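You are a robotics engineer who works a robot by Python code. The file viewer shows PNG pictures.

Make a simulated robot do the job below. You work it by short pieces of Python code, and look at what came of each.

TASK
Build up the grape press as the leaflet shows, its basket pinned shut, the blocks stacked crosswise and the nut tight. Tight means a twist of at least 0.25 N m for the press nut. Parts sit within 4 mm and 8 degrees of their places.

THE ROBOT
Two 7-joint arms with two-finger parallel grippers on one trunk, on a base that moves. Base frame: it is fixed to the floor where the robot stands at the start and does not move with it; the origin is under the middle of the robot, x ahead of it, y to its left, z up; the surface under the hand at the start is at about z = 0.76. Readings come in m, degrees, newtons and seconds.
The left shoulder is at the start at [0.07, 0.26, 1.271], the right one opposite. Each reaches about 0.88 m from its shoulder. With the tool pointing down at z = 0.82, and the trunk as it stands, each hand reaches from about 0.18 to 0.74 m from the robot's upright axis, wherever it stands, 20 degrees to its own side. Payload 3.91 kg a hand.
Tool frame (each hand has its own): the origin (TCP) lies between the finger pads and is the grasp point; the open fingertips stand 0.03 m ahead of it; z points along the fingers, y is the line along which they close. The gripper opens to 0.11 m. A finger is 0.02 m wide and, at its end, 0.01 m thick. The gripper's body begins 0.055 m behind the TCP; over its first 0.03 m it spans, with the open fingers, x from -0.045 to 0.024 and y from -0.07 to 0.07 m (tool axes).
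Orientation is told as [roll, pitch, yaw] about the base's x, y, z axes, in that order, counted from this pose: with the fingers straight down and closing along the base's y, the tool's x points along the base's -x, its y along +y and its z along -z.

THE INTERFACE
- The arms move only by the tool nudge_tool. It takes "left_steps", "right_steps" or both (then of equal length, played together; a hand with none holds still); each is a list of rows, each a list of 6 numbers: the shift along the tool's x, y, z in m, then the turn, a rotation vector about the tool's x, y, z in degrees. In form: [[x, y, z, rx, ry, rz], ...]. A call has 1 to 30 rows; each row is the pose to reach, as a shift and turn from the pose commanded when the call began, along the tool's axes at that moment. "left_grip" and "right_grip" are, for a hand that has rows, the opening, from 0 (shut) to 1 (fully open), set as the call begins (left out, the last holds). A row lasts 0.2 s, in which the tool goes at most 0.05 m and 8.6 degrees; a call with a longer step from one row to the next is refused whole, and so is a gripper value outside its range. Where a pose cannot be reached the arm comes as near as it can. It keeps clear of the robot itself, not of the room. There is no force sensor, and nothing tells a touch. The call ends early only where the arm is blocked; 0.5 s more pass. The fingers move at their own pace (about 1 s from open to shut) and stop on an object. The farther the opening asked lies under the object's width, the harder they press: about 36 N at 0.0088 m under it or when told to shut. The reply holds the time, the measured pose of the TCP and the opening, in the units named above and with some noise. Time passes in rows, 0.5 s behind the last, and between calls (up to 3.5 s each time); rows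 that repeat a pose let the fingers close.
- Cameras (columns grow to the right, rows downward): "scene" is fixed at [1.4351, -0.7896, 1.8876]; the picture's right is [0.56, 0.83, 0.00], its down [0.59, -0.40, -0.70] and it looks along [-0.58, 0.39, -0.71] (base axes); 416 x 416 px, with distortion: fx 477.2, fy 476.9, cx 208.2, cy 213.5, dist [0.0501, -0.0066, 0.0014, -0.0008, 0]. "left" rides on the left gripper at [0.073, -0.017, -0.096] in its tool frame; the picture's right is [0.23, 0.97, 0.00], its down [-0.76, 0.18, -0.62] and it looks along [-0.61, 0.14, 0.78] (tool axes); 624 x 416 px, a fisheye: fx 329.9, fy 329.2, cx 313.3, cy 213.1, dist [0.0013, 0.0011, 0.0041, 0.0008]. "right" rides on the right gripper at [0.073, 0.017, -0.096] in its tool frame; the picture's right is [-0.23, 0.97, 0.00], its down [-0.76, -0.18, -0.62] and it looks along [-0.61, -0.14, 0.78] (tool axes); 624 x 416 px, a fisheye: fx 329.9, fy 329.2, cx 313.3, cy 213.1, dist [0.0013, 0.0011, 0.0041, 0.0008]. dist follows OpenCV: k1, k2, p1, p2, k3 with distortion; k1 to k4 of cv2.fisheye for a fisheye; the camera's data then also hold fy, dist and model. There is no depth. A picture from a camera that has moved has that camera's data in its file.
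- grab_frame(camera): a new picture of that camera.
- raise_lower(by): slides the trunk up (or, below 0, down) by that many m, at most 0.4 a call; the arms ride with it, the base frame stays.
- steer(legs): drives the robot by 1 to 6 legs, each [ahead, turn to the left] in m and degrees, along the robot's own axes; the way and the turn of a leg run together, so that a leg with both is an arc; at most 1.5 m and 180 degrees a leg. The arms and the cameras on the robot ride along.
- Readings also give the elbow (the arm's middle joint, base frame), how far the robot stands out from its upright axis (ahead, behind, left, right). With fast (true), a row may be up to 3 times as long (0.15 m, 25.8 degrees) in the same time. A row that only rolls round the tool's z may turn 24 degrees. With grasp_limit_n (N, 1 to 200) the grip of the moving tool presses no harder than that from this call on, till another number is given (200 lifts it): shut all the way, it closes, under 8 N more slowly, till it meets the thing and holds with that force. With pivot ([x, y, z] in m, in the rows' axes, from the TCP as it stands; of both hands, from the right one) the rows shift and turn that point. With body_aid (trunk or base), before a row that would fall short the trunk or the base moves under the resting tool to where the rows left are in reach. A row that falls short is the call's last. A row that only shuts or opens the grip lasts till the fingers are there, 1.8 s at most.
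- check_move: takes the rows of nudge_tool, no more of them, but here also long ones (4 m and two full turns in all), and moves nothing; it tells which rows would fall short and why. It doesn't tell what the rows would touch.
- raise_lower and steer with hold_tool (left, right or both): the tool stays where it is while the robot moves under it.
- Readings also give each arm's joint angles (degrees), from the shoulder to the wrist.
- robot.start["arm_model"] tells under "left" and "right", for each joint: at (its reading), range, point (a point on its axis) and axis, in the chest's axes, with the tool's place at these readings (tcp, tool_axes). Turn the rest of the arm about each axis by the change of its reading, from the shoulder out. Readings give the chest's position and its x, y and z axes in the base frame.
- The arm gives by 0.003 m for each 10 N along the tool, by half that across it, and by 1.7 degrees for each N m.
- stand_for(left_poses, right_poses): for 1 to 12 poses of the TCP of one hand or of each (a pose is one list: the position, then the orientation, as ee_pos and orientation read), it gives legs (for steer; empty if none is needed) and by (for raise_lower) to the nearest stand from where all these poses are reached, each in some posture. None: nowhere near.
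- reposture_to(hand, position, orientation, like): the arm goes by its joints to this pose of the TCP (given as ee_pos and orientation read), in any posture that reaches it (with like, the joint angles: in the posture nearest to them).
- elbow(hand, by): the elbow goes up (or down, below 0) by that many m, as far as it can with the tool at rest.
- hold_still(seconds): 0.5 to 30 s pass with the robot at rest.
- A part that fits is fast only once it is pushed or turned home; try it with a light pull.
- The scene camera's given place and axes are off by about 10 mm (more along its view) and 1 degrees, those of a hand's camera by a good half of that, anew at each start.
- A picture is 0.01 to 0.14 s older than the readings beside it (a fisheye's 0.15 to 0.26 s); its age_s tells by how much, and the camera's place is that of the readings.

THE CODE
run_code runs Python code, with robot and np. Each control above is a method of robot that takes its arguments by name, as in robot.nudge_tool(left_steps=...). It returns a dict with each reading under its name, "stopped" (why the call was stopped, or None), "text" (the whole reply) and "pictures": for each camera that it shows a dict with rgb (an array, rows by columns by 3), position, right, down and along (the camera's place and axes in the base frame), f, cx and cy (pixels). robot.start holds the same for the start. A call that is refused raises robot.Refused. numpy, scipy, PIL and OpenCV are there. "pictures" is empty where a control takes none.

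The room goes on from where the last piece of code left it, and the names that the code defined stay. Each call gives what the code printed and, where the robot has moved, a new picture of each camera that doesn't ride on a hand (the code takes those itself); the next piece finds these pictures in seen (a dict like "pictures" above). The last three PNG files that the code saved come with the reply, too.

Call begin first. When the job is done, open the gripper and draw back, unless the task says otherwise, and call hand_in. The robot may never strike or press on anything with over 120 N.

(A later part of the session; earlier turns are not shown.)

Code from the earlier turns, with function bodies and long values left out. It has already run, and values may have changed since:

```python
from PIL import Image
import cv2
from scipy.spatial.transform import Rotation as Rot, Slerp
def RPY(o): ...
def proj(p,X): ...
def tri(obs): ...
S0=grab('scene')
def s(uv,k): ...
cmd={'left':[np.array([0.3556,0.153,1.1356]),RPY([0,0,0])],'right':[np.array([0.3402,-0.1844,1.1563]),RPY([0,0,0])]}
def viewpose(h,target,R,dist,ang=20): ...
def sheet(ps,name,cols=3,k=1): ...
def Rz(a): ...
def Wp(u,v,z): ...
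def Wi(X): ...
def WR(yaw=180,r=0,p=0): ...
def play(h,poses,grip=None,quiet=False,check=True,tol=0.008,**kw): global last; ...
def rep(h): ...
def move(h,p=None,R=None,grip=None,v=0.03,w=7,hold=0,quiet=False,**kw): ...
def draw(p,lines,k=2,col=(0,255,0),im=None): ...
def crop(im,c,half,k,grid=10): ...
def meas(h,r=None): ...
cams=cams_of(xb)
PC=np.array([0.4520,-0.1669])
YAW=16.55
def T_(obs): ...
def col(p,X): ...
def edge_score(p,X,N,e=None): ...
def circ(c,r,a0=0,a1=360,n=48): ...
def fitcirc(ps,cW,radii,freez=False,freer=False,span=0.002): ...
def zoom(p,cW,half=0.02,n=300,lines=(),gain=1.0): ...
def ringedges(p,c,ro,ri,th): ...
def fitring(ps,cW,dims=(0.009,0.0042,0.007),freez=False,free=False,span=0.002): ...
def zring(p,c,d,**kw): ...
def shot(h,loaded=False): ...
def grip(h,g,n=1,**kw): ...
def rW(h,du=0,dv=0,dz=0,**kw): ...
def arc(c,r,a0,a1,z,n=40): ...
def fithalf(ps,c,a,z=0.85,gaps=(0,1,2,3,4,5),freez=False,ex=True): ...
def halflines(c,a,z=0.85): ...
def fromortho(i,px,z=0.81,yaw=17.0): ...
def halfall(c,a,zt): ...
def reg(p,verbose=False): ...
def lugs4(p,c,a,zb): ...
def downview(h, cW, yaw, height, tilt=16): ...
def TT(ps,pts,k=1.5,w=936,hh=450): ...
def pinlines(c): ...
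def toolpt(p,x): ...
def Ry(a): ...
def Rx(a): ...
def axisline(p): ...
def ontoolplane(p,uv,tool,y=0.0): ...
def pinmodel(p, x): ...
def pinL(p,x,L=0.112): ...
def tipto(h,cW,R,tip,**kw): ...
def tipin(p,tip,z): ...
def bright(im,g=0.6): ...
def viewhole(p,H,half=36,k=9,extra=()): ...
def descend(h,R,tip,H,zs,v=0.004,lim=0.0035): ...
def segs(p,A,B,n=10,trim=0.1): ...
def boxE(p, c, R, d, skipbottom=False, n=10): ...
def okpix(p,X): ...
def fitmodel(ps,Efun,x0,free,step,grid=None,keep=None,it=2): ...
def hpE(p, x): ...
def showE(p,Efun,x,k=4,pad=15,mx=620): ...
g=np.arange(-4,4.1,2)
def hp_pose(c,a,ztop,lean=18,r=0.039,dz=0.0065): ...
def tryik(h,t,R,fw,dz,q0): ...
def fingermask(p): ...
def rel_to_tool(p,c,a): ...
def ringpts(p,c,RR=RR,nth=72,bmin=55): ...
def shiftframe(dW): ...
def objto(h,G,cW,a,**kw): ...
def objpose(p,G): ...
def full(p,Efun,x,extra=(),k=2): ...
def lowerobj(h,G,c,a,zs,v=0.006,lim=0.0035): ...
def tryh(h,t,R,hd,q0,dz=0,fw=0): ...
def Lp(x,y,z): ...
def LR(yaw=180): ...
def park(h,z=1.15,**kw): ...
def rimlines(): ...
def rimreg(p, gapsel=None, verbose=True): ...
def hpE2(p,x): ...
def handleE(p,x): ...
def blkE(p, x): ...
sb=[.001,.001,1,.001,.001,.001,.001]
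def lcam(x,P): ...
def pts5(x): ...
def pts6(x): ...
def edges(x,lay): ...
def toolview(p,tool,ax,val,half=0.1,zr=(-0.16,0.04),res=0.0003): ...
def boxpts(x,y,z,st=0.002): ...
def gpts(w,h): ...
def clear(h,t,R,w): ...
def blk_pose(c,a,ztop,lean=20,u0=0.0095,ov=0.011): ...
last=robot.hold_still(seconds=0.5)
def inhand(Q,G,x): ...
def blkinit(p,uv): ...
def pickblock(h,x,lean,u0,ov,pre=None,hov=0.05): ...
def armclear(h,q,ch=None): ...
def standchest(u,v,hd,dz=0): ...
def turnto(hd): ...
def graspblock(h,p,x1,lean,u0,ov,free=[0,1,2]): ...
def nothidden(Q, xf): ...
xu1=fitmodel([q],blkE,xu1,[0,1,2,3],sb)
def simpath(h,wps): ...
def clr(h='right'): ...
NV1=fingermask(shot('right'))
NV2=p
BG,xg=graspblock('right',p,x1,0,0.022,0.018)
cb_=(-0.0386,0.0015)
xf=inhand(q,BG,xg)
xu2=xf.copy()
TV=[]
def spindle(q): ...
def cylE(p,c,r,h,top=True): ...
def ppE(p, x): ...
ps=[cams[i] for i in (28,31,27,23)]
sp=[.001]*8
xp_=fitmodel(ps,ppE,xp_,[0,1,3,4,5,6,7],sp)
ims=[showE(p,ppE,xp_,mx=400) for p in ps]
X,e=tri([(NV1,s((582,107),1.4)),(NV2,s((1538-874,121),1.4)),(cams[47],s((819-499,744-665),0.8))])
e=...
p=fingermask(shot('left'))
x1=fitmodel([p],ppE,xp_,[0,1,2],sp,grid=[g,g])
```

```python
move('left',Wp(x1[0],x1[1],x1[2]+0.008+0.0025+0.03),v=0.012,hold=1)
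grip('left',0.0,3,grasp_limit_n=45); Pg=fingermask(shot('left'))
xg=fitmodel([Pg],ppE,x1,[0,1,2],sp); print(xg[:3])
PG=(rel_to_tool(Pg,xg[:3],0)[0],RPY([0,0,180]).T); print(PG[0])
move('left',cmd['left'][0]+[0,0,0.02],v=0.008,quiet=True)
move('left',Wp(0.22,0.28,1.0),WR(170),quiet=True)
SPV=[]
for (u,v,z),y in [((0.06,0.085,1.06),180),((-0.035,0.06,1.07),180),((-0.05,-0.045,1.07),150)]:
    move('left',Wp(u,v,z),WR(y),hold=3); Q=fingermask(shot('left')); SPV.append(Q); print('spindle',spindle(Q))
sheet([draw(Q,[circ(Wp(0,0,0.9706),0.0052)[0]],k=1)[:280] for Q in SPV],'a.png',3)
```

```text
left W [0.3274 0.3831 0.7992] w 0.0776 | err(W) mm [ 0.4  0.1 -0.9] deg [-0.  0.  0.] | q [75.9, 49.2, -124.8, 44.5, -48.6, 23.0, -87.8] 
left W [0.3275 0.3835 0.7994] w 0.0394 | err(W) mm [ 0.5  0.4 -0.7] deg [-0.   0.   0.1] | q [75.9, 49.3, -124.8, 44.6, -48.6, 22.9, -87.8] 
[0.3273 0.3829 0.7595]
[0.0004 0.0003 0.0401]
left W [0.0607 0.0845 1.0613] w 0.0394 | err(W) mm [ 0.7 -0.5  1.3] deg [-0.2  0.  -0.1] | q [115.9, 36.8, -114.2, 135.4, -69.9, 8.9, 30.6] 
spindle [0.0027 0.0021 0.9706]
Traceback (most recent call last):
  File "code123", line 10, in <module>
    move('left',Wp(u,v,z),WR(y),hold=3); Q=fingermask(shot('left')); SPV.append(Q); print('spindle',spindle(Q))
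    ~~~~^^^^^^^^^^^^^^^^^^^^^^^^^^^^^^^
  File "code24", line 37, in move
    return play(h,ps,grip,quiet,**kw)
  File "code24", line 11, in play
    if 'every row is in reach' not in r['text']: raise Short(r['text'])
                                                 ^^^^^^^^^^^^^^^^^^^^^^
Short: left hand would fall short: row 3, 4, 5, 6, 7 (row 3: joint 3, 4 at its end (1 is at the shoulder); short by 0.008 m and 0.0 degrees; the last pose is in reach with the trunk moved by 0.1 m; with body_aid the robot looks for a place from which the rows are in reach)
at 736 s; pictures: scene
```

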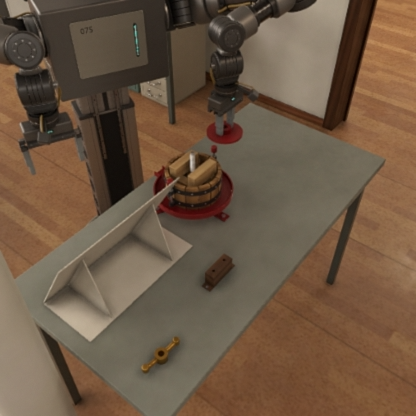

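```python
for (u,v,z),y in [((0.09,0.0,1.04),90),((0.09,0.0,1.04),250),((0.03,-0.075,1.04),170)]:
    move('left',Wp(u,v,z),WR(y),hold=3); Q=fingermask(shot('left')); SPV.append(Q); print('spindle',spindle(Q))
sheet([draw(Q,[circ(Wp(0,0,0.9706),0.0052)[0]],k=1.5)[:420] for Q in SPV],'a.png',2)
```

```text
left W [ 0.0909 -0.0002  1.0404] w 0.0394 | err(W) mm [ 0.9 -0.2  0.4] deg [-0.1  0.3  0.1] | q [111.7, 25.1, -115.7, 118.8, -66.5, 9.8, -63.6] 
spindle [ 0.0017 -0.0007  0.9706]
left W [0.0909 0.     1.0404] w 0.0394 | err(W) mm [0.9 0.  0.4] deg [-0.1  0.4 -0.2] | q [109.5, 26.0, -111.9, 118.6, -70.1, 9.5, 95.8] 
spindle [ 0.0026 -0.0006  0.9706]
left W [ 0.0307 -0.0763  1.0393] w 0.0394 | err(W) mm [ 0.7 -1.3 -0.7] deg [0.3 0.  0.2] | q [110.4, 11.1, -111.2, 116.5, -66.2, 10.7, 29.1] 
spindle [ 0.0021 -0.001   0.9706]
at 749 s; pictures: scene, a.png
```

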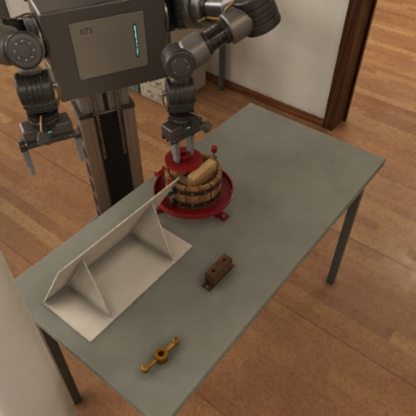

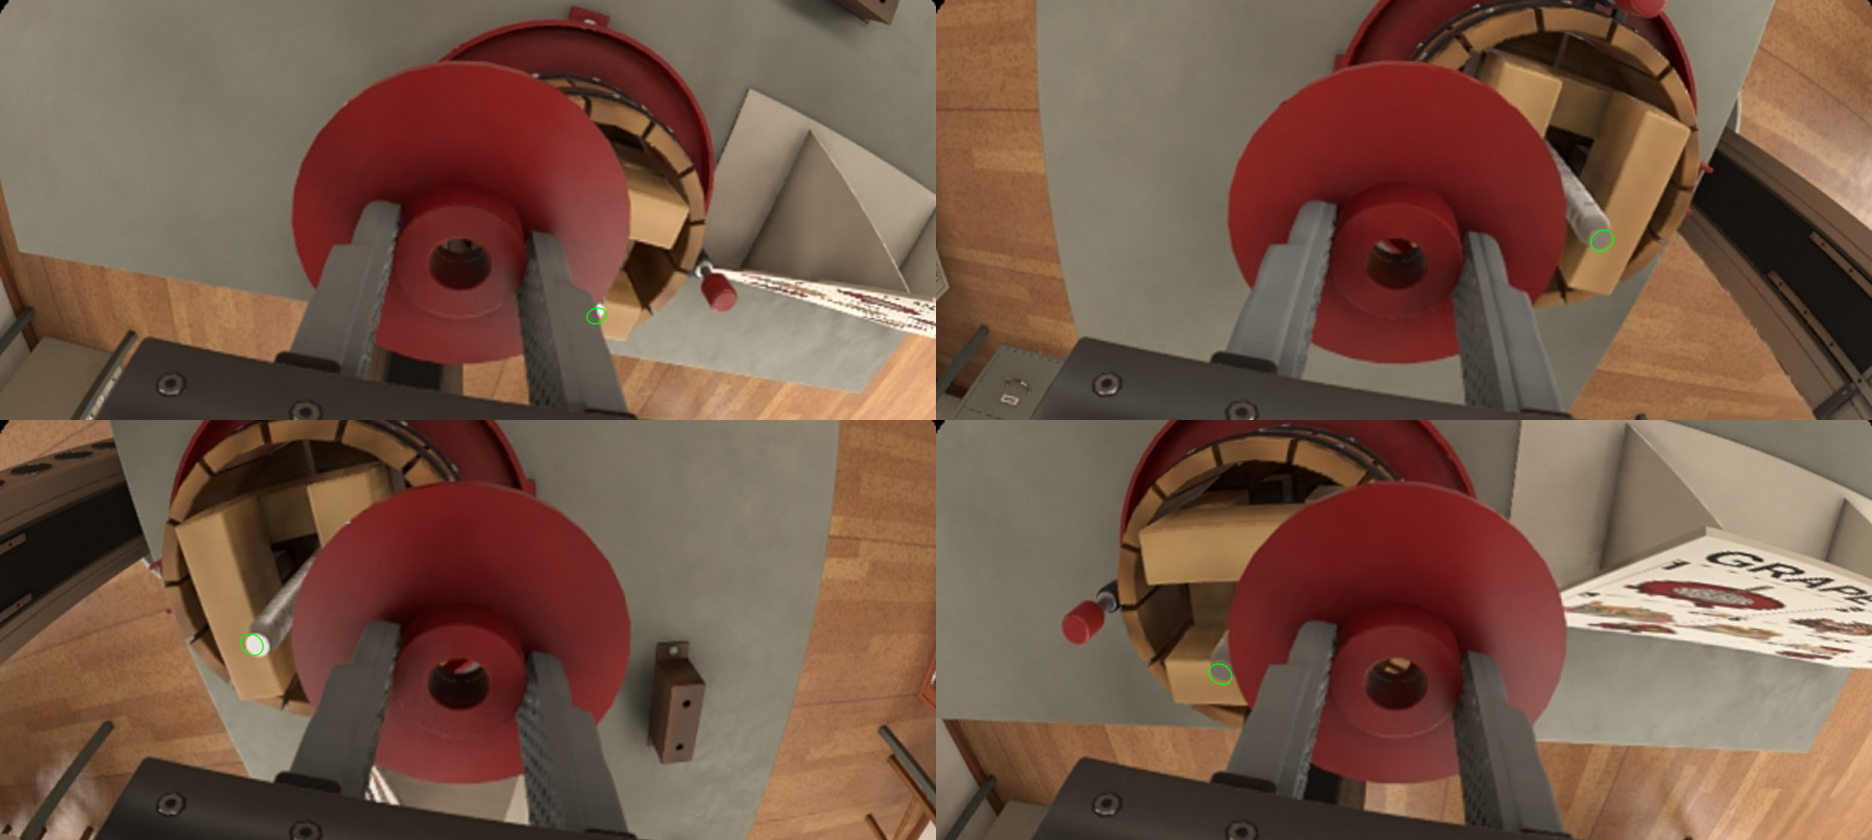

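```python
sp_,r_=fitcirc(SPV[1:],[0.002,-0.0008,0.9706],[0.0052],True,True); print(sp_,r_)
Rp=WR(180)
move('left',Wp(sp_[0],sp_[1],1.0)-Rp@PG[0],Rp,quiet=True)
ok=descend('left',Rp,PG[0],sp_,[0.975,0.966,0.960,0.952],v=0.003)
Q=shot('left'); Image.fromarray(crop(Q,(308,165),70,5)).save('a.png')
```

```text
[ 0.0021 -0.0008  0.9704] [0.0055]
left W [ 0.0029 -0.0005  1.0163] w 0.0394 | err(W) mm [1.1 0.  1.2] deg [ 0.2 -0.1  0.3] | q [108.0, 18.2, -112.5, 132.9, -66.5, 1.7, 46.9] 
left W [ 0.0018 -0.0017  1.006 ] w 0.0394 | err(W) mm [ 0.  -1.1 -0.1] deg [ 0.1 -0.1  0.3] | q [106.6, 18.0, -113.1, 132.4, -66.5, 0.2, 46.5] 
left W [ 0.002  -0.0017  0.9999] w 0.0394 | err(W) mm [ 0.2 -1.2 -0.2] deg [0.2 0.  0.2] | q [106.3, 17.8, -114.1, 132.2, -65.8, -0.6, 46.2] 
left W [0.0027 0.0002 0.9914] w 0.0394 | err(W) mm [ 0.9  0.7 -0.7] deg [ 0.2 -0.1  0.3] | q [105.1, 17.6, -114.6, 131.7, -65.8, -1.9, 45.8]
at 755 s; pictures: scene, a.png
```

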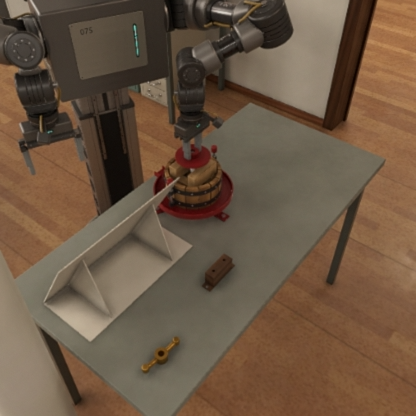

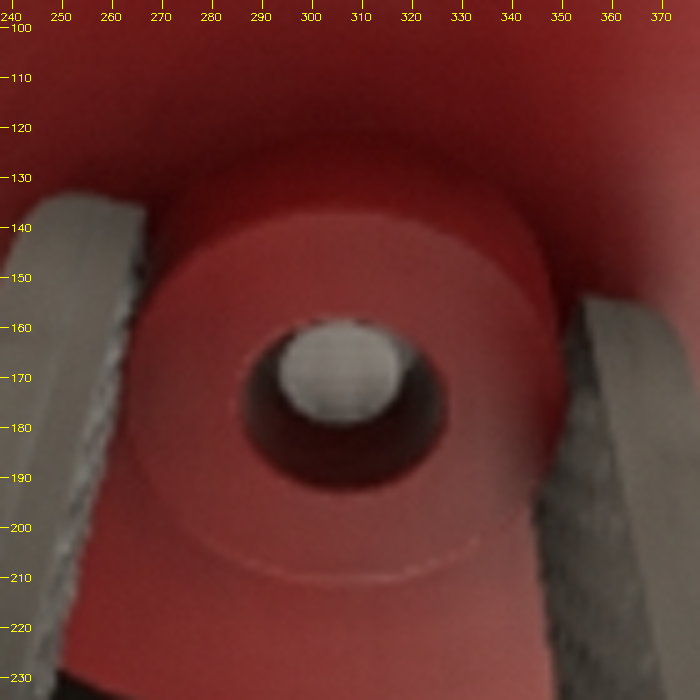

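```python
ok=descend('left',Rp,PG[0],sp_,[0.940,0.930,0.925,0.922,0.920],v=0.003,lim=0.0028)
Q=fingermask(shot('left',True)); Image.fromarray(cv2.resize(Q['rgb'],None,fx=2,fy=2,interpolation=cv2.INTER_CUBIC)[:560]).save('a.png')
print(Wi(toolpt(Q,PG[0])))
```

```text
left W [ 0.0009 -0.0013  0.9797] w 0.0394 | err(W) mm [-0.9 -0.7 -0.4] deg [ 0.1 -0.1  0.3] | q [103.5, 17.3, -115.3, 131.2, -65.7, -3.7, 45.5] 
left W [ 0.0026 -0.0013  0.9706] w 0.0394 | err(W) mm [ 0.9 -0.7  0.5] deg [ 0.2 -0.1  0.3] | q [102.0, 17.2, -115.9, 130.4, -65.7, -5.0, 44.7] 
left W [ 0.0013 -0.0005  0.9654] w 0.0394 | err(W) mm [-0.4  0.1  0.3] deg [ 0.1 -0.1  0.3] | q [101.4, 17.2, -116.2, 130.2, -65.6, -5.8, 44.5] 
left W [0.0011 0.0011 0.963 ] w 0.0394 | err(W) mm [-0.7  1.7  0.9] deg [ 0.1 -0.1  0.3] | q [101.0, 17.1, -116.3, 129.9, -65.6, -6.1, 44.3] 
left W [0.0011 0.0011 0.963 ] w 0.0394 | err(W) mm [-0.7  1.7  2.9] deg [ 0.1 -0.1  0.3] | q [101.0, 17.1, -116.3, 129.8, -65.6, -6.0, 44.1] 
resist at 0.92
[0.0013 0.0002 0.9232]
at 759 s; pictures: scene, a.png
```

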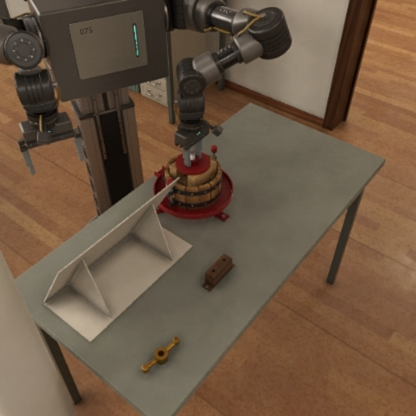

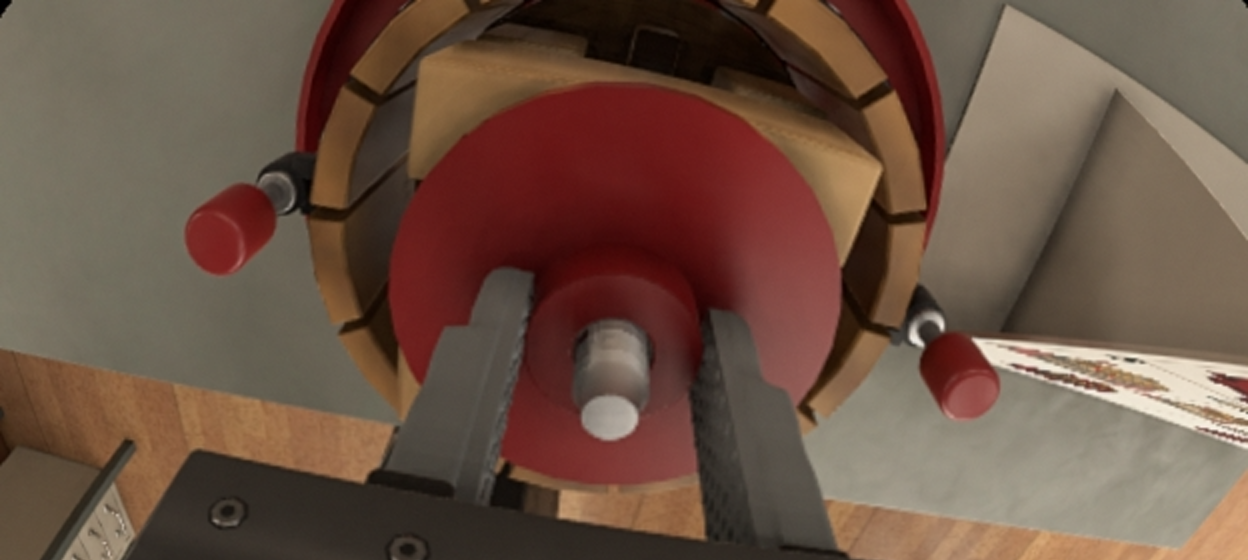

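```python
tipto('left',(sp_[0],sp_[1],0.9225),Rp,PG[0],quiet=True)
grip('left',0.5,2)
move('left',cmd['left'][0]+[0,0,0.05],v=0.012,quiet=True); move('left',Wp(0.03,0.0,1.10),quiet=True)
park('left',1.15,grip=1.0); park('right',1.15)
turnto(38)
NC_=np.array([0.3074,-0.4959,0.7866]); NA=85.1
wps=[(Wp(0.24,-0.02,1.05),WR(150)),(Wp(0.27,-0.2,0.99),WR(110)),(Wp(0.30,-0.48,0.93),WR(NA)),(Wp(*NC_[:2],0.86),WR(NA)),(Wp(*NC_[:2],0.798),WR(NA))]
simpath('right',wps)
```

```text
left W [0.0011 0.0016 0.9627] w 0.0548 | err(W) mm [-0.7  2.1  0.1] deg [ 0.1 -0.1  0.3] | q [100.9, 17.2, -116.3, 129.9, -65.6, -6.1, 44.2] 
base [ 0.0563 -0.2548 54.    ] None
left W [-0.2009  0.5089  1.1489] w 0.11 | err(W) mm [ 4.3  0.4 -1.1] deg [-0.2  0.1 -0.2] | q [129.3, 36.3, -117.8, 121.4, -71.2, 25.0, -8.6] 
right W [0.1145 0.0948 1.1494] w 0.11 | err(W) mm [ 3.5 -0.9 -0.6] deg [-0.  -0.3 -0.1] | q [130.6, 36.3, -120.3, 121.8, -69.6, 24.7, -8.9] 
left W [-0.2038  0.5073  1.1501] w 0.11 | err(W) mm [ 1.4 -1.2  0.1] deg [-0.2  0.1 -0.2] | q [132.0, 36.0, -121.5, 122.6, -68.0, 25.5, -7.9] 
right W [0.1103 0.096  1.1493] w 0.11 | err(W) mm [-0.7  0.3 -0.7] deg [-0.  -0.3 -0.1] | q [130.6, 36.2, -119.9, 122.5, -69.5, 24.6, -8.0] 
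[ 0.24 -0.02  1.05] q [ 120.   54. -128.  107.  -73.   12.   26.] minclr 0.224 err 0.0
[ 0.27 -0.2   0.99] q [ 110.   79. -118.   98.  -81.    2.   35.] minclr 0.18 err 0.0
[ 0.3  -0.48  0.93] q [-40. 103. -19.  59. -38.  36.  32.] minclr 0.19 err 0.0001
[ 0.307 -0.496  0.86 ] q [-66. 103.  -9.  57. -16.  35.  45.] minclr 0.186 err 0.0164
[ 0.307 -0.496  0.798] q [-66.  97.  -4.  63. -16.  22.  42.] minclr 0.146 err 0.053
every row is in reach
at 771 s; pictures: scene
```

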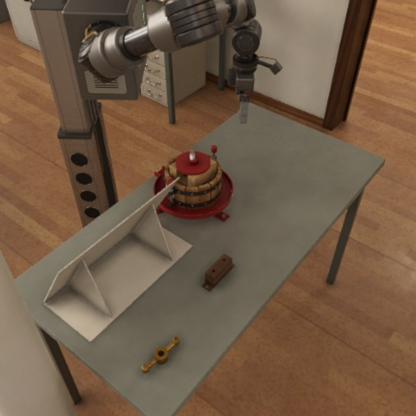

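```python
for w_ in wps[:3]+[(Wp(*NC_[:2],0.89),WR(NA))]:
    move('right',*w_,grip=0.6); assert clr()>0.085
robot.hold_still(seconds=0.5); p=fingermask(shot('right'))
def nutE(p,x):
    # u,v,angle,ztop,rhub,H,rhole,knob dist,knob r,knob dz
    c=Wp(x[0],x[1],x[3]); d=Rz(YAW+x[2])[:,0]; E=[circ(c,x[4],0,352,44),circ(c,x[6],0,345,24)]
    for sg in (-1,1): E.append(circ(c+sg*x[7]*d+[0,0,x[9]],x[8],0,340,18))
    return E
sn=[.001,.001,1,.001,.0005,.001,.0005,.001,.0005,.001]
xn=fitmodel([NV1,NV2],nutE,[*NC_[:2],NA,0.7866,0.0175,0.026,0.008,0.052,0.008,0],[0,1,2,3,4,6,7,8,9],sn); print(xn)
x1=fitmodel([p],nutE,xn,[0,1,2],sn,grid=[g,g,[-1,0,1]]); print(x1[:4])
Image.fromarray(showE(p,nutE,x1,mx=700)).save('a.png')
```

```text
right W [ 0.2398 -0.0207  1.0498] w 0.0655 | err(W) mm [-0.2 -0.7 -0.2] deg [ 0.1  0.3 -0.3] | q [121.6, 53.8, -131.7, 106.7, -70.2, 13.3, 26.0] 
  clr 0.222 elbow W [ 0.16 -0.23  1.38]
right W [ 0.271  -0.2009  0.9906] w 0.0655 | err(W) mm [ 1.  -0.9  0.6] deg [ 0.1  0.3 -0.1] | q [121.8, 77.6, -134.4, 97.9, -76.1, 4.8, 35.7] 
  clr 0.186 elbow W [ 0.11 -0.36  1.31]
right W [ 0.3021 -0.4824  0.9304] w 0.0655 | err(W) mm [ 2.1 -2.4  0.4] deg [ 0.1 -0.2  0. ] | q [105.1, 85.0, -136.5, 45.5, -67.2, 22.5, 6.5] 
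  clr 0.214 elbow W [ 0.08 -0.4   1.26]
right W [ 0.3065 -0.4977  0.8919] w 0.0655 | err(W) mm [-0.9 -1.8  1.9] deg [-0.  -0.2  0. ] | q [80.6, 80.0, -129.5, 37.8, -53.5, 35.2, 12.4] 
  clr 0.196 elbow W [ 0.1  -0.37  1.23]
[ 0.3071 -0.496  84.9549  0.7875  0.0171  0.026   0.0078  0.052   0.0079  0.0012]
[ 0.3066 -0.4959 84.6046  0.7875]
at 779 s; pictures: scene, a.png
```

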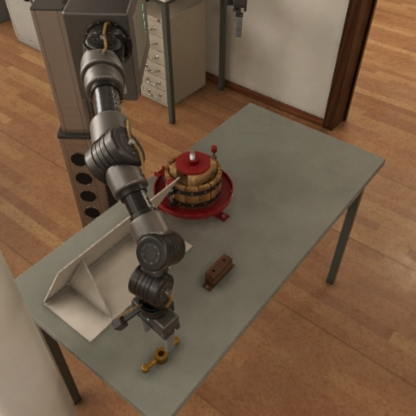

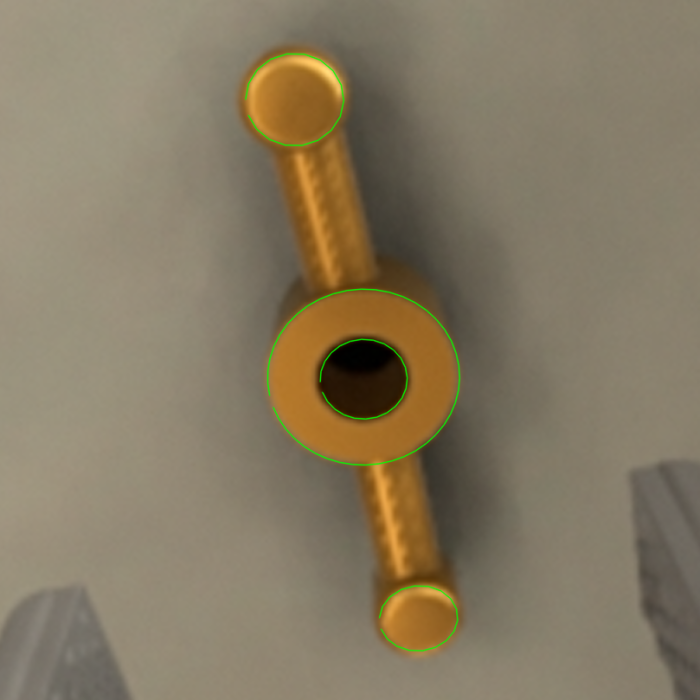

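```python
t=Wp(x1[0],x1[1],0.7985)-0.5*(p['tool'][0]-p['cmd'][0])*[1,1,0]
move('right',t+[0,0,0.045],WR(x1[2]),v=0.015,hold=1); assert clr()>0.085
p=fingermask(shot('right')); x1=fitmodel([p],nutE,x1,[0,1,2],sn,grid=[[-1,0,1]]*3); print(x1[:4])
t=Wp(x1[0],x1[1],0.7985)-0.5*(p['tool'][0]-p['cmd'][0])*[1,1,0]
move('right',t,WR(x1[2]),v=0.01,hold=1); assert clr()>0.08
grip('right',0.0,3,grasp_limit_n=45); Pg=fingermask(shot('right'))
xg=fitmodel([Pg],nutE,x1,[0,1,2,3],sn); print(xg[:4])
NG=rel_to_tool(Pg,[xg[0],xg[1],xg[3]],xg[2]); print(NG[0])
move('right',t+[0,0,0.02],v=0.008,quiet=True); move('right',Wp(0.29,-0.47,0.93),hold=2); clr(); Ph=fingermask(shot('right'))
sheet([showE(Pg,nutE,xg,mx=550),cv2.resize(Ph['rgb'][:290,170:460],(550,550),interpolation=cv2.INTER_CUBIC)],'a.png',2)
```

```text
right W [ 0.3069 -0.4966  0.8436] w 0.0655 | err(W) mm [ 0.1 -1.3  0.1] deg [-0.  -0.2 -0.1] | q [62.0, 75.7, -120.7, 33.0, -43.3, 40.0, 19.9] 
  clr 0.16 elbow W [ 0.11 -0.36  1.2 ]
[ 0.3071 -0.4964 84.4868  0.7875]
right W [ 0.3079 -0.4974  0.7988] w 0.0655 | err(W) mm [ 0.9 -1.3  0.3] deg [-0.  -0.1  0.1] | q [47.3, 68.6, -118.5, 22.4, -31.0, 47.9, 29.3] 
  clr 0.113 elbow W [ 0.1  -0.34  1.15]
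right W [ 0.3074 -0.4961  0.7985] w 0.0333 | err(W) mm [0.4 0.  0. ] deg [-0.  -0.2  0.1] | q [47.3, 68.5, -118.7, 22.1, -30.9, 48.2, 29.4] 
[ 0.3069 -0.4969 85.0746  0.7875]
[0.0006 0.0003 0.0111]
right W [ 0.2894 -0.4722  0.9304] w 0.0333 | err(W) mm [-0.6 -2.2  0.4] deg [-0.  -0.1  0.1] | q [85.7, 89.2, -108.7, 51.8, -71.5, 13.9, 7.5] 
  clr 0.202 elbow W [ 0.06 -0.41  1.26]
at 786 s; pictures: scene, a.png
```

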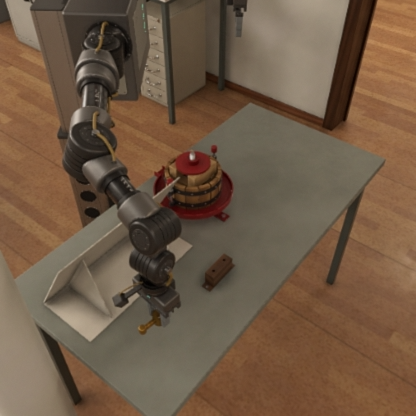

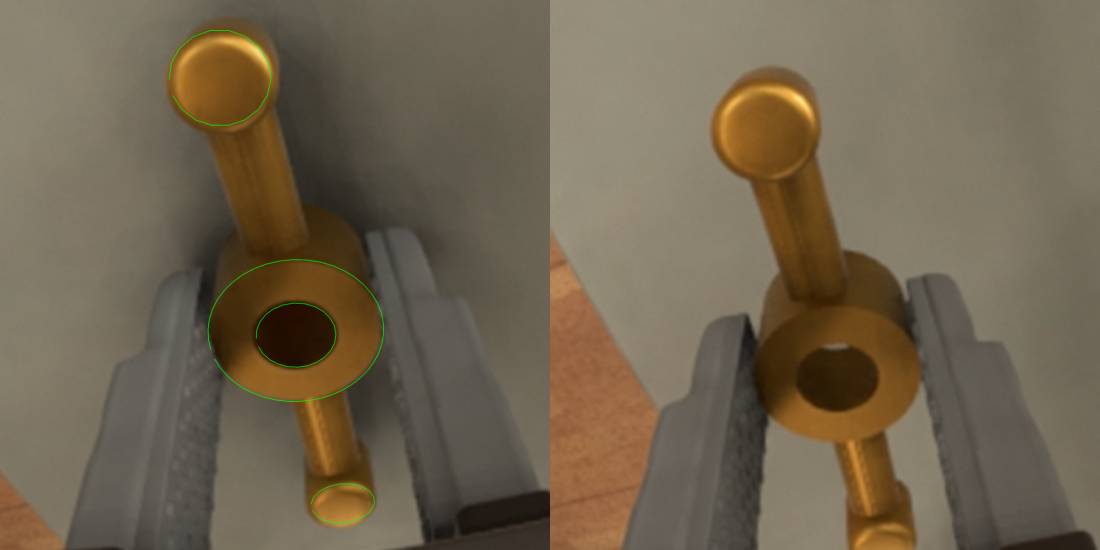

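```python
move('right',Wp(0.27,-0.2,0.98),WR(120),quiet=True); clr()
move('right',Wp(0.22,0.0,1.04),WR(180),quiet=True); move('right',Wp(0.13,0.09,1.15),WR(210),quiet=True); clr()
turnto(0)
move('right',Wp(0.03,-0.06,1.13),WR(180),quiet=True)
SPV=[]
for (u,v,z),y in [((0.0,-0.055,1.05),180),((-0.055,0.0,1.05),270),((0.0,0.05,1.05),180),((0.055,0.0,1.05),270)]:
    move('right',Wp(u,v,z),WR(y),hold=3); Q=fingermask(shot('right')); SPV.append(Q); print('spindle',spindle(Q))
sheet([draw(Q,[circ(Wp(0,0,0.9706),0.0052)[0]],k=1.5)[:420] for Q in SPV],'a.png',2)
```

```text
clr 0.184 elbow W [ 0.11 -0.37  1.28]
  clr 0.312 elbow W [ 0.13 -0.15  1.47]
base [ 0.0588 -0.2547 17.3   ] None
left W [0.0413 0.2963 1.15  ] w 0.11 | err(W) mm [-3.3  2.6  0. ] deg [-0.2 -0.1 -0.3] | q [131.8, 36.1, -121.5, 123.0, -67.8, 24.8, -7.6] 
right W [ 0.0592 -0.2404  1.1522] w 0.0333 | err(W) mm [-4.1  1.7  2.2] deg [-0.  -0.1 -0.1] | q [130.3, 37.5, -120.9, 119.6, -70.7, 24.8, -5.0] 
left W [0.0442 0.2944 1.15  ] w 0.11 | err(W) mm [-0.4  0.7  0. ] deg [-0.1 -0.   0.2] | q [131.5, 35.7, -121.5, 122.3, -67.9, 24.9, -7.3] 
right W [ 0.0621 -0.241   1.15  ] w 0.0333 | err(W) mm [-1.2  1.2  0. ] deg [-0.  -0.1 -0. ] | q [130.8, 37.0, -122.7, 118.7, -69.4, 24.8, -5.7] 
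right W [-0.0005 -0.0527  1.0504] w 0.0333 | err(W) mm [-0.5  2.3  0.4] deg [-0.1  0.1 -0.2] | q [115.2, 10.0, -114.2, 124.4, -60.5, 10.2, 22.4] 
spindle [-0.0016 -0.0002  0.9706]
right W [-0.0551  0.0005  1.0498] w 0.0333 | err(W) mm [-0.1  0.5 -0.2] deg [ 0.1 -0.  -0.1] | q [116.3, -0.4, -111.3, 128.2, -57.5, 8.3, -53.3] 
spindle [-0.0003 -0.0009  0.9706]
right W [-0.0005  0.0505  1.0505] w 0.0333 | err(W) mm [-0.5  0.5  0.5] deg [-0.3 -0.   0.2] | q [112.4, -4.3, -109.0, 110.7, -63.2, 13.9, 24.8] 
spindle [-0.0002 -0.0007  0.9706]
right W [0.054  0.0005 1.0519] w 0.0333 | err(W) mm [-1.   0.5  1.9] deg [-0.1  0.1  0. ] | q [117.7, 0.8, -121.3, 107.8, -52.9, 17.8, -74.5] 
spindle [-0.0006 -0.0005  0.9706]
at 811 s; pictures: scene, a.png
```

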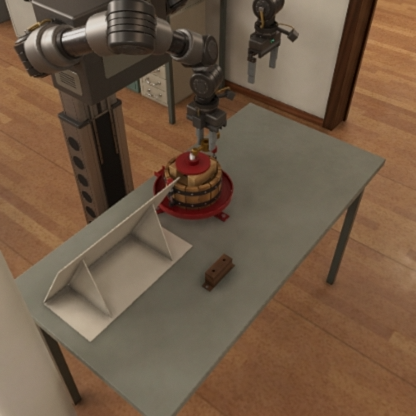

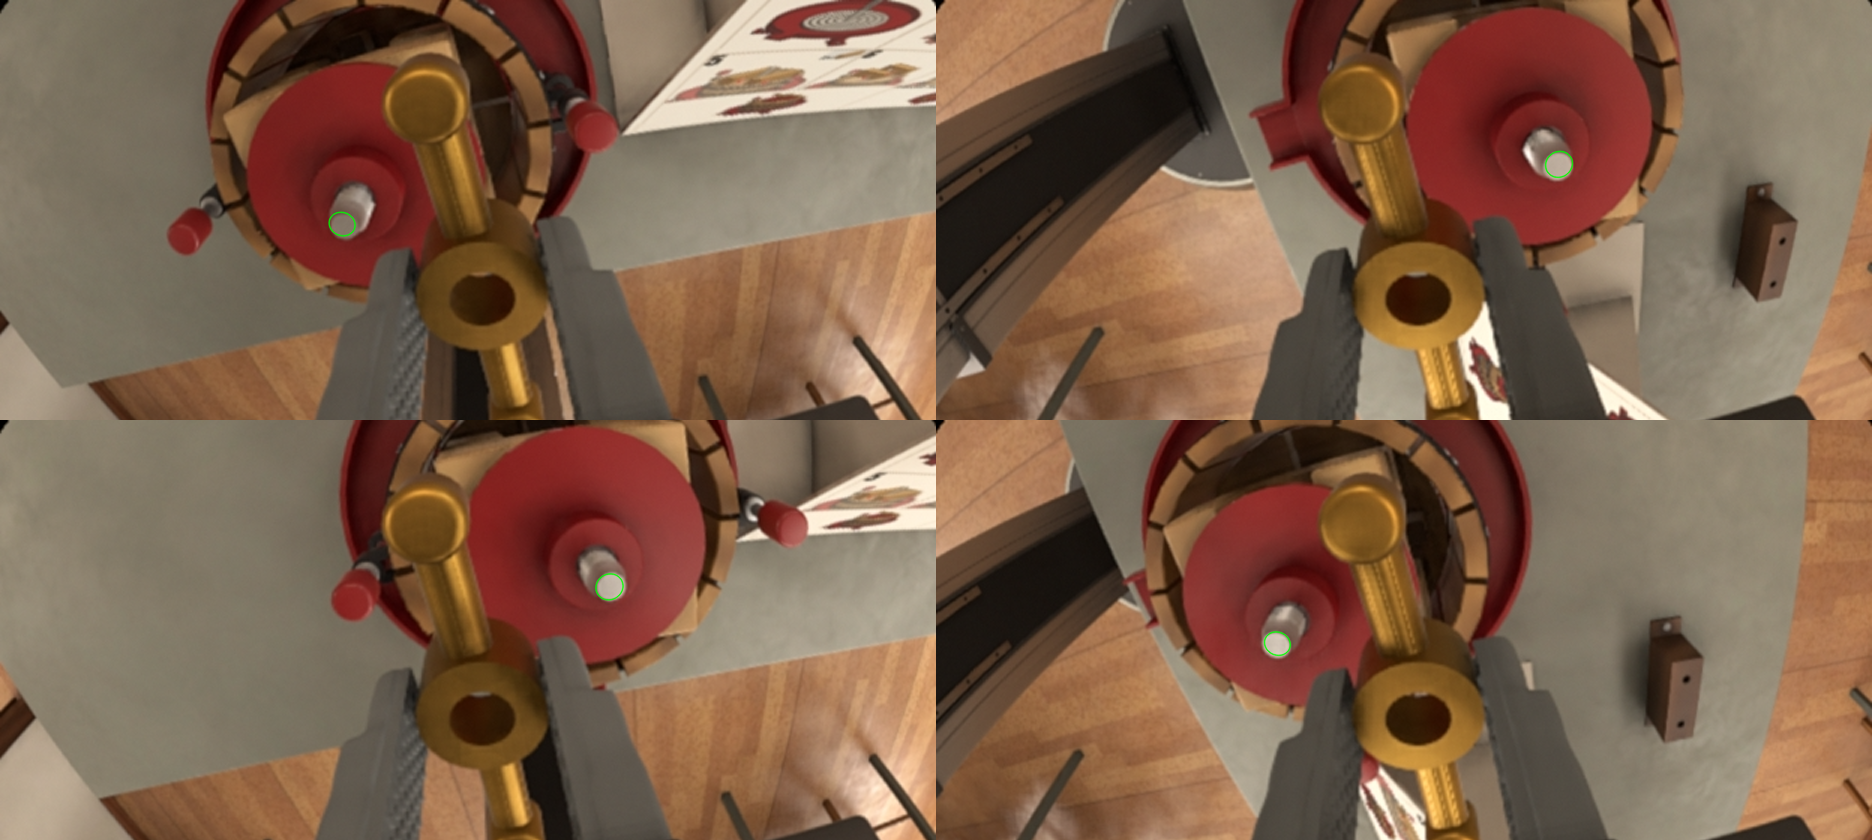

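```python
SP=np.array([-0.0003,-0.001]); NB=np.array([0.0005,0.0001,0.038])
R=WR(270)@Ry(-58); t=viewpose('left',Wp(0,0,0.96),R,0.33,20); print(Wi(t))
move('left',t+Rz(YAW)@[0,0.05,0.03],R,grip=1.0,quiet=True); move('left',t,R,hold=1)
Rn=WR(352)
tipto('right',(*SP,1.0),Rn,NB,quiet=True)
ok=descend('right',Rn,NB,SP,[0.976,0.969,0.965,0.962,0.959,0.956,0.953],v=0.002,lim=0.0028)
Ls=shot('left'); Q=shot('right',True); print('nut bottom',Wi(toolpt(Q,NB)))
def sideview(Ls,half=0.075,res=0.00022,zc=0.96):
    a,z=np.meshgrid(np.arange(-half,half,res),np.arange(zc+0.05,zc-0.05,-res)); P=np.r_[PC,0]+np.stack([-a,0*a,z],-1).reshape(-1,3)@Rz(YAW).T
    uv=proj(Ls,P).reshape(a.shape+(2,)).astype(np.float32); im=bright(cv2.remap(Ls['rgb'],uv[...,0],uv[...,1],cv2.INTER_CUBIC),0.7).copy()
    for g_ in np.arange(zc-0.04,zc+0.05,0.01): y=int((zc+0.05-g_)/res); cv2.line(im,(0,y),(25,y),(0,255,255),1); cv2.putText(im,f'{g_:.2f}',(28,y+4),0,0.4,(0,255,255),1)
    return im
sv=sideview(Ls); sheet([sv,cv2.resize(Q['rgb'][70:270,170:470],sv.shape[1::-1],interpolation=cv2.INTER_CUBIC)],'a.png',2)
```

```text
[-0.0093  0.2017  1.0394]
left W [-0.0094  0.2018  1.0408] w 0.11 | err(W) mm [-0.1  0.2  1.4] deg [ 0.2 -0.1 -0.1] | q [92.5, 61.7, -115.5, 129.0, -19.1, 13.5, 64.2] 
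right W [ 0.0008 -0.0011  1.015 ] w 0.0333 | err(W) mm [0.6 0.1 1. ] deg [-0.2 -0.1  0.1] | q [119.0, -4.0, -127.4, 118.0, -43.3, 9.5, -145.6] 
right W [ 0.0005 -0.0013  1.0069] w 0.0333 | err(W) mm [ 0.4 -0.1 -0.1] deg [-0.2 -0.1  0.1] | q [118.1, -4.2, -127.8, 117.7, -43.3, 8.7, -145.8] 
right W [-0.0011 -0.0007  1.004 ] w 0.0335 | err(W) mm [-1.2  0.4  1. ] deg [-0.1 -0.1  0.1] | q [117.6, -4.3, -128.0, 117.7, -43.2, 8.2, -145.8] 
right W [-0.0011 -0.0007  1.004 ] w 0.0334 | err(W) mm [-1.2  0.4  4. ] deg [-0.  -0.1  0.1] | q [117.5, -4.3, -128.0, 117.5, -43.2, 8.3, -146.0] 
resist at 0.962
nut bottom [-0.0009 -0.0004  0.9658]
at 824 s; pictures: scene, a.png
```

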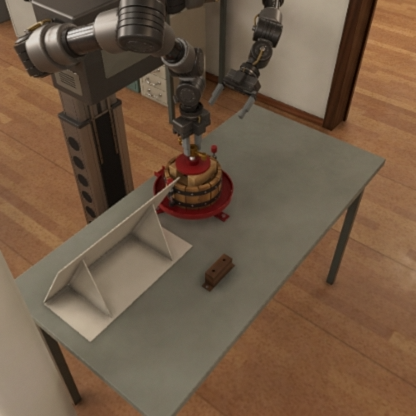

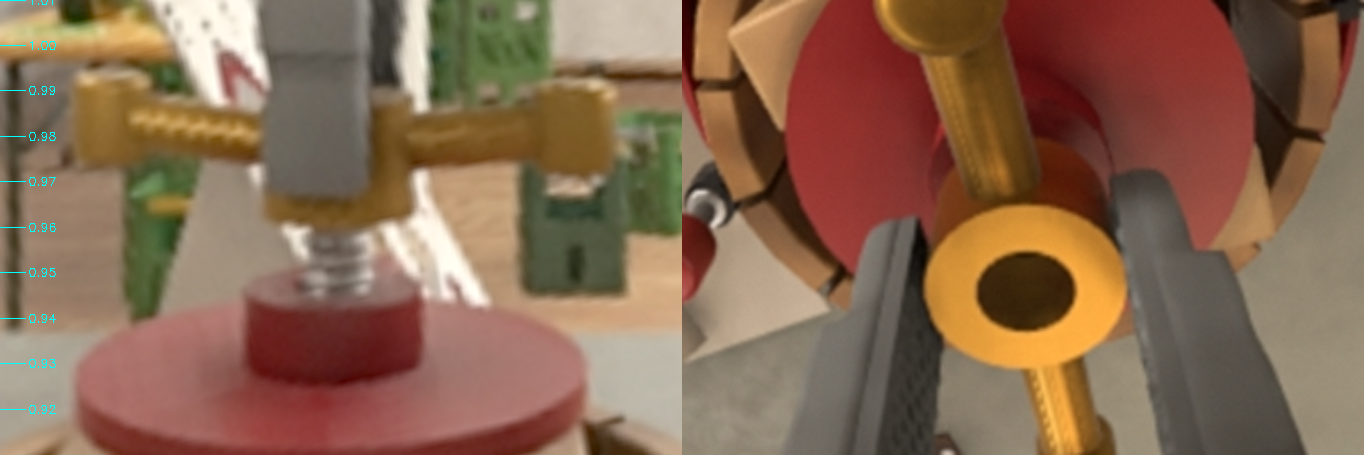

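```python
def screw(y0,y1,z0,z1,w=12,NBv=None,quiet=False,**kw):
    NBv=NB if NBv is None else NBv
    n=max(1,int(np.ceil(abs(y1-y0)/w))); ps=[]
    for k in range(1,n+1):
        R=WR(y0+(y1-y0)*k/n); ps.append((Wp(*SP,z0+(z1-z0)*k/n)-R@NBv,R))
    play('right',ps+[ps[-1]],quiet=True,tol=0.012,**kw)
    p,R=meas('right'); e=Rot.from_matrix(R@cmd['right'][1].T).as_rotvec(degrees=True)@Rz(YAW)
    if not quiet: print(f"yaw {y1:.0f} cmd z {z1:.4f} nut bottom {Wi(p+R@NBv).round(4)} rot err {e.round(2)} w {last['right_gripper_width']} j7 {last['right_joint angles'][6]}")
    return Wi(p+R@NBv)[2],e[2]
z=0.963; y=352
tipto('right',(*SP,z),Rn,NB,quiet=True)
for i in range(4):
    zm,e=screw(y,y-80,z,z-0.0007); y-=80; z-=0.0007
Ls=shot('left'); Q=shot('right',True)
sv=sideview(Ls); sheet([sv,cv2.resize(Q['rgb'][70:270,170:470],sv.shape[1::-1],interpolation=cv2.INTER_CUBIC)],'a.png',2)
```

```text
yaw 272 cmd z 0.9623 nut bottom [0.0001 0.0005 0.9652] rot err [0.   0.   0.05] w 0.0334 j7 -67.0
yaw 192 cmd z 0.9616 nut bottom [ 0.0003 -0.0006  0.9634] rot err [ 0.02 -0.1   0.25] w 0.0334 j7 11.5
yaw 112 cmd z 0.9609 nut bottom [0.0004 0.0002 0.963 ] rot err [0.09 0.04 0.15] w 0.0334 j7 90.7
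yaw 32 cmd z 0.9602 nut bottom [-0.0001 -0.0003  0.9614] rot err [ 0.    0.   -0.15] w 0.0334 j7 170.1
at 831 s; pictures: scene, a.png
```

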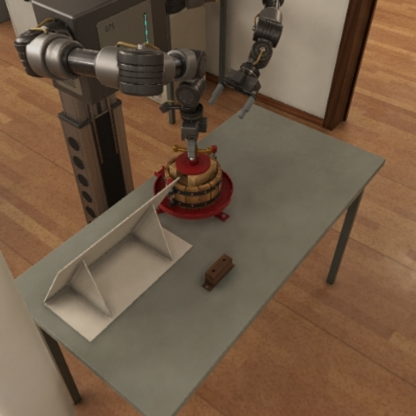

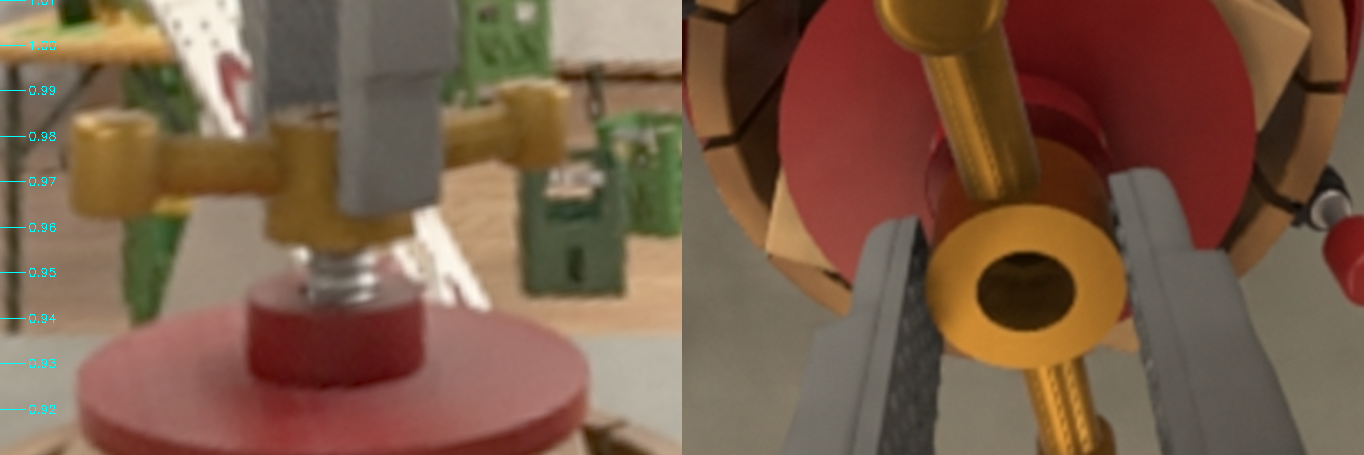

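```python
zm,e=screw(32,32,0.9602,0.9645); zm,e=screw(32,32,0.9645,0.9655)
Ls2=shot('left')
zm,e=screw(32,32,0.9655,0.9613)
sheet([sideview(Ls),sideview(Ls2)],'a.png',2)
```

```text
yaw 32 cmd z 0.9645 nut bottom [-0.     -0.0004  0.9614] rot err [ 0.    0.   -0.15] w 0.0334 j7 170.3
yaw 32 cmd z 0.9655 nut bottom [ 0.     -0.0003  0.9614] rot err [ 0.    0.   -0.05] w 0.0334 j7 170.2
yaw 32 cmd z 0.9613 nut bottom [-0.0001 -0.0003  0.9614] rot err [ 0.    0.   -0.05] w 0.0334 j7 169.9
at 832 s; pictures: scene, a.png
```

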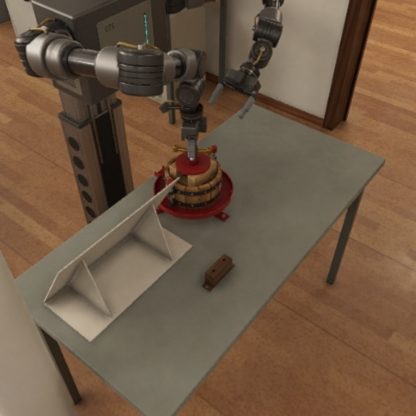

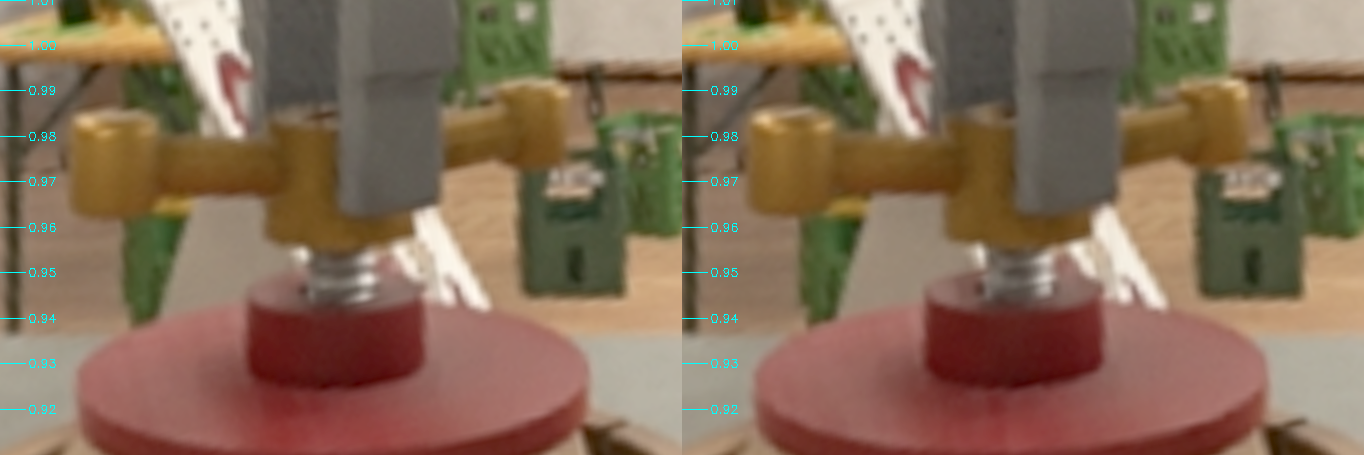

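```python
print(SP, NB)
rep('right'); rep('left')
```

```text
[-0.0003 -0.001 ] [0.0005 0.0001 0.038 ]
right W [ 0.0004 -0.0001  0.9994] w 0.0334 | err(W) mm [0.2 0.7 0.1] deg [ 0.  0. -0.] | q [102.5, 3.1, -108.8, 115.8, -68.4, 3.7, 169.9] 
left W [-0.0101  0.2016  1.0405] w 0.11 | err(W) mm [-0.8 -0.   1.1] deg [ 0.2 -0.2  0. ] | q [92.3, 61.7, -115.6, 128.8, -18.9, 13.5, 63.9]
at 832 s; pictures: none, as the robot has not moved
```

```python
grip('right',0.55,3,quiet=True)
rep('right')
rW('right',dz=0.032,v=0.012,quiet=True)
rep('right')
zcur=0.9614
screw(32,212,zcur+0.032,zcur+0.032,w=20)
Ls=shot('left'); Rs=shot('right')
from PIL import Image
Image.fromarray(sideview(Ls)).save('a.png'); Image.fromarray(Rs['rgb']).save('b.png')
```

```text
right W [-0.0002 -0.      0.9994] w 0.0606 | err(W) mm [-0.4  0.8  0.1] deg [-0.1  0.1 -0. ] | q [102.5, 3.1, -108.9, 115.8, -68.4, 3.6, 169.9] 
right W [0.0011 0.0002 1.0309] w 0.0606 | err(W) mm [ 0.9  1.  -0.4] deg [-0.1  0.1 -0. ] | q [105.9, 3.9, -106.0, 116.9, -69.7, 7.6, 170.7] 
yaw 212 cmd z 0.9934 nut bottom [-0.0011 -0.0015  0.9944] rot err [-0.31 -0.07 -0.05] w 0.0606 j7 -7.1
at 838 s; pictures: scene, a.png, b.png
```

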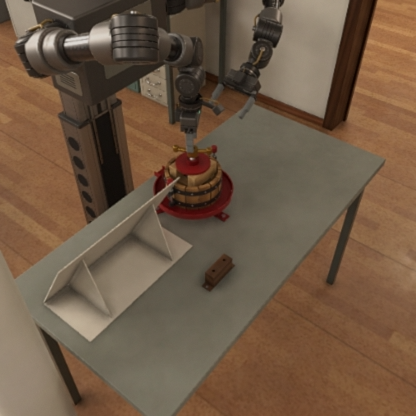

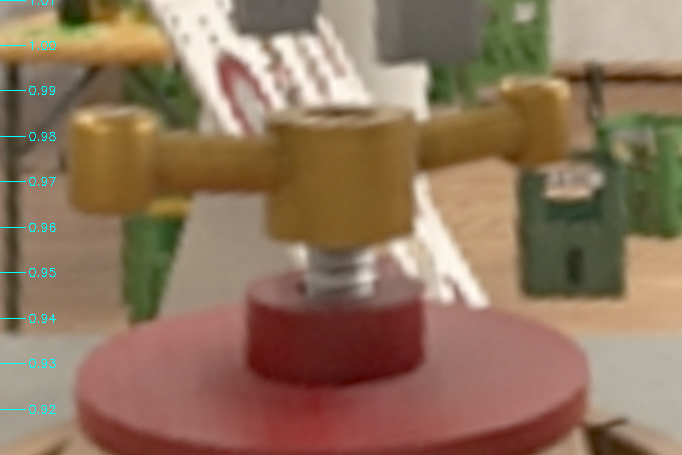

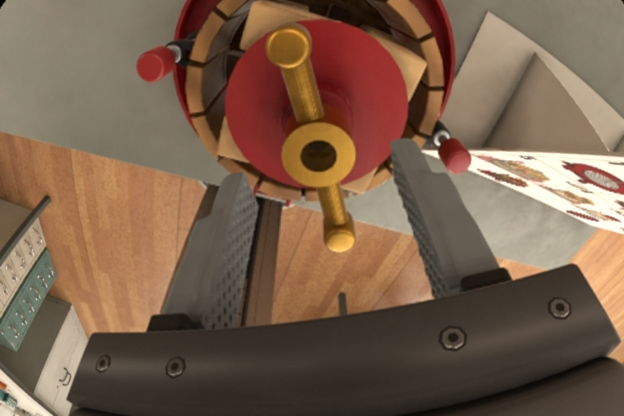

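```python
screw(212,212,zcur+0.032,zcur+0.016,quiet=True)
screw(212,212,zcur+0.016,zcur)
grip('right',0.0,3,grasp_limit_n=45,quiet=True); rep('right')
screw(212,122,zcur,zcur-0.0012)
screw(122,32,zcur-0.0012,zcur-0.0024)
Ls=shot('left')
Image.fromarray(sideview(Ls)).save('a.png')
```

```text
yaw 212 cmd z 0.9614 nut bottom [-0.0012 -0.0023  0.9608] rot err [-0.36  0.01 -0.15] w 0.0606 j7 -7.8
right W [-0.0021 -0.001   0.9992] w 0.0335 | err(W) mm [-1.3  0.2 -0.2] deg [-0.3  0.1 -0. ] | q [110.0, 0.2, -118.4, 117.2, -56.3, 5.9, -7.8] 
yaw 122 cmd z 0.9602 nut bottom [-0.0026  0.0009  0.9598] rot err [0.12 0.19 0.05] w 0.0335 j7 80.4
yaw 32 cmd z 0.9590 nut bottom [0.001  0.0014 0.9594] rot err [ 0.05 -0.08  0.15] w 0.0335 j7 169.5
at 844 s; pictures: scene, a.png
```

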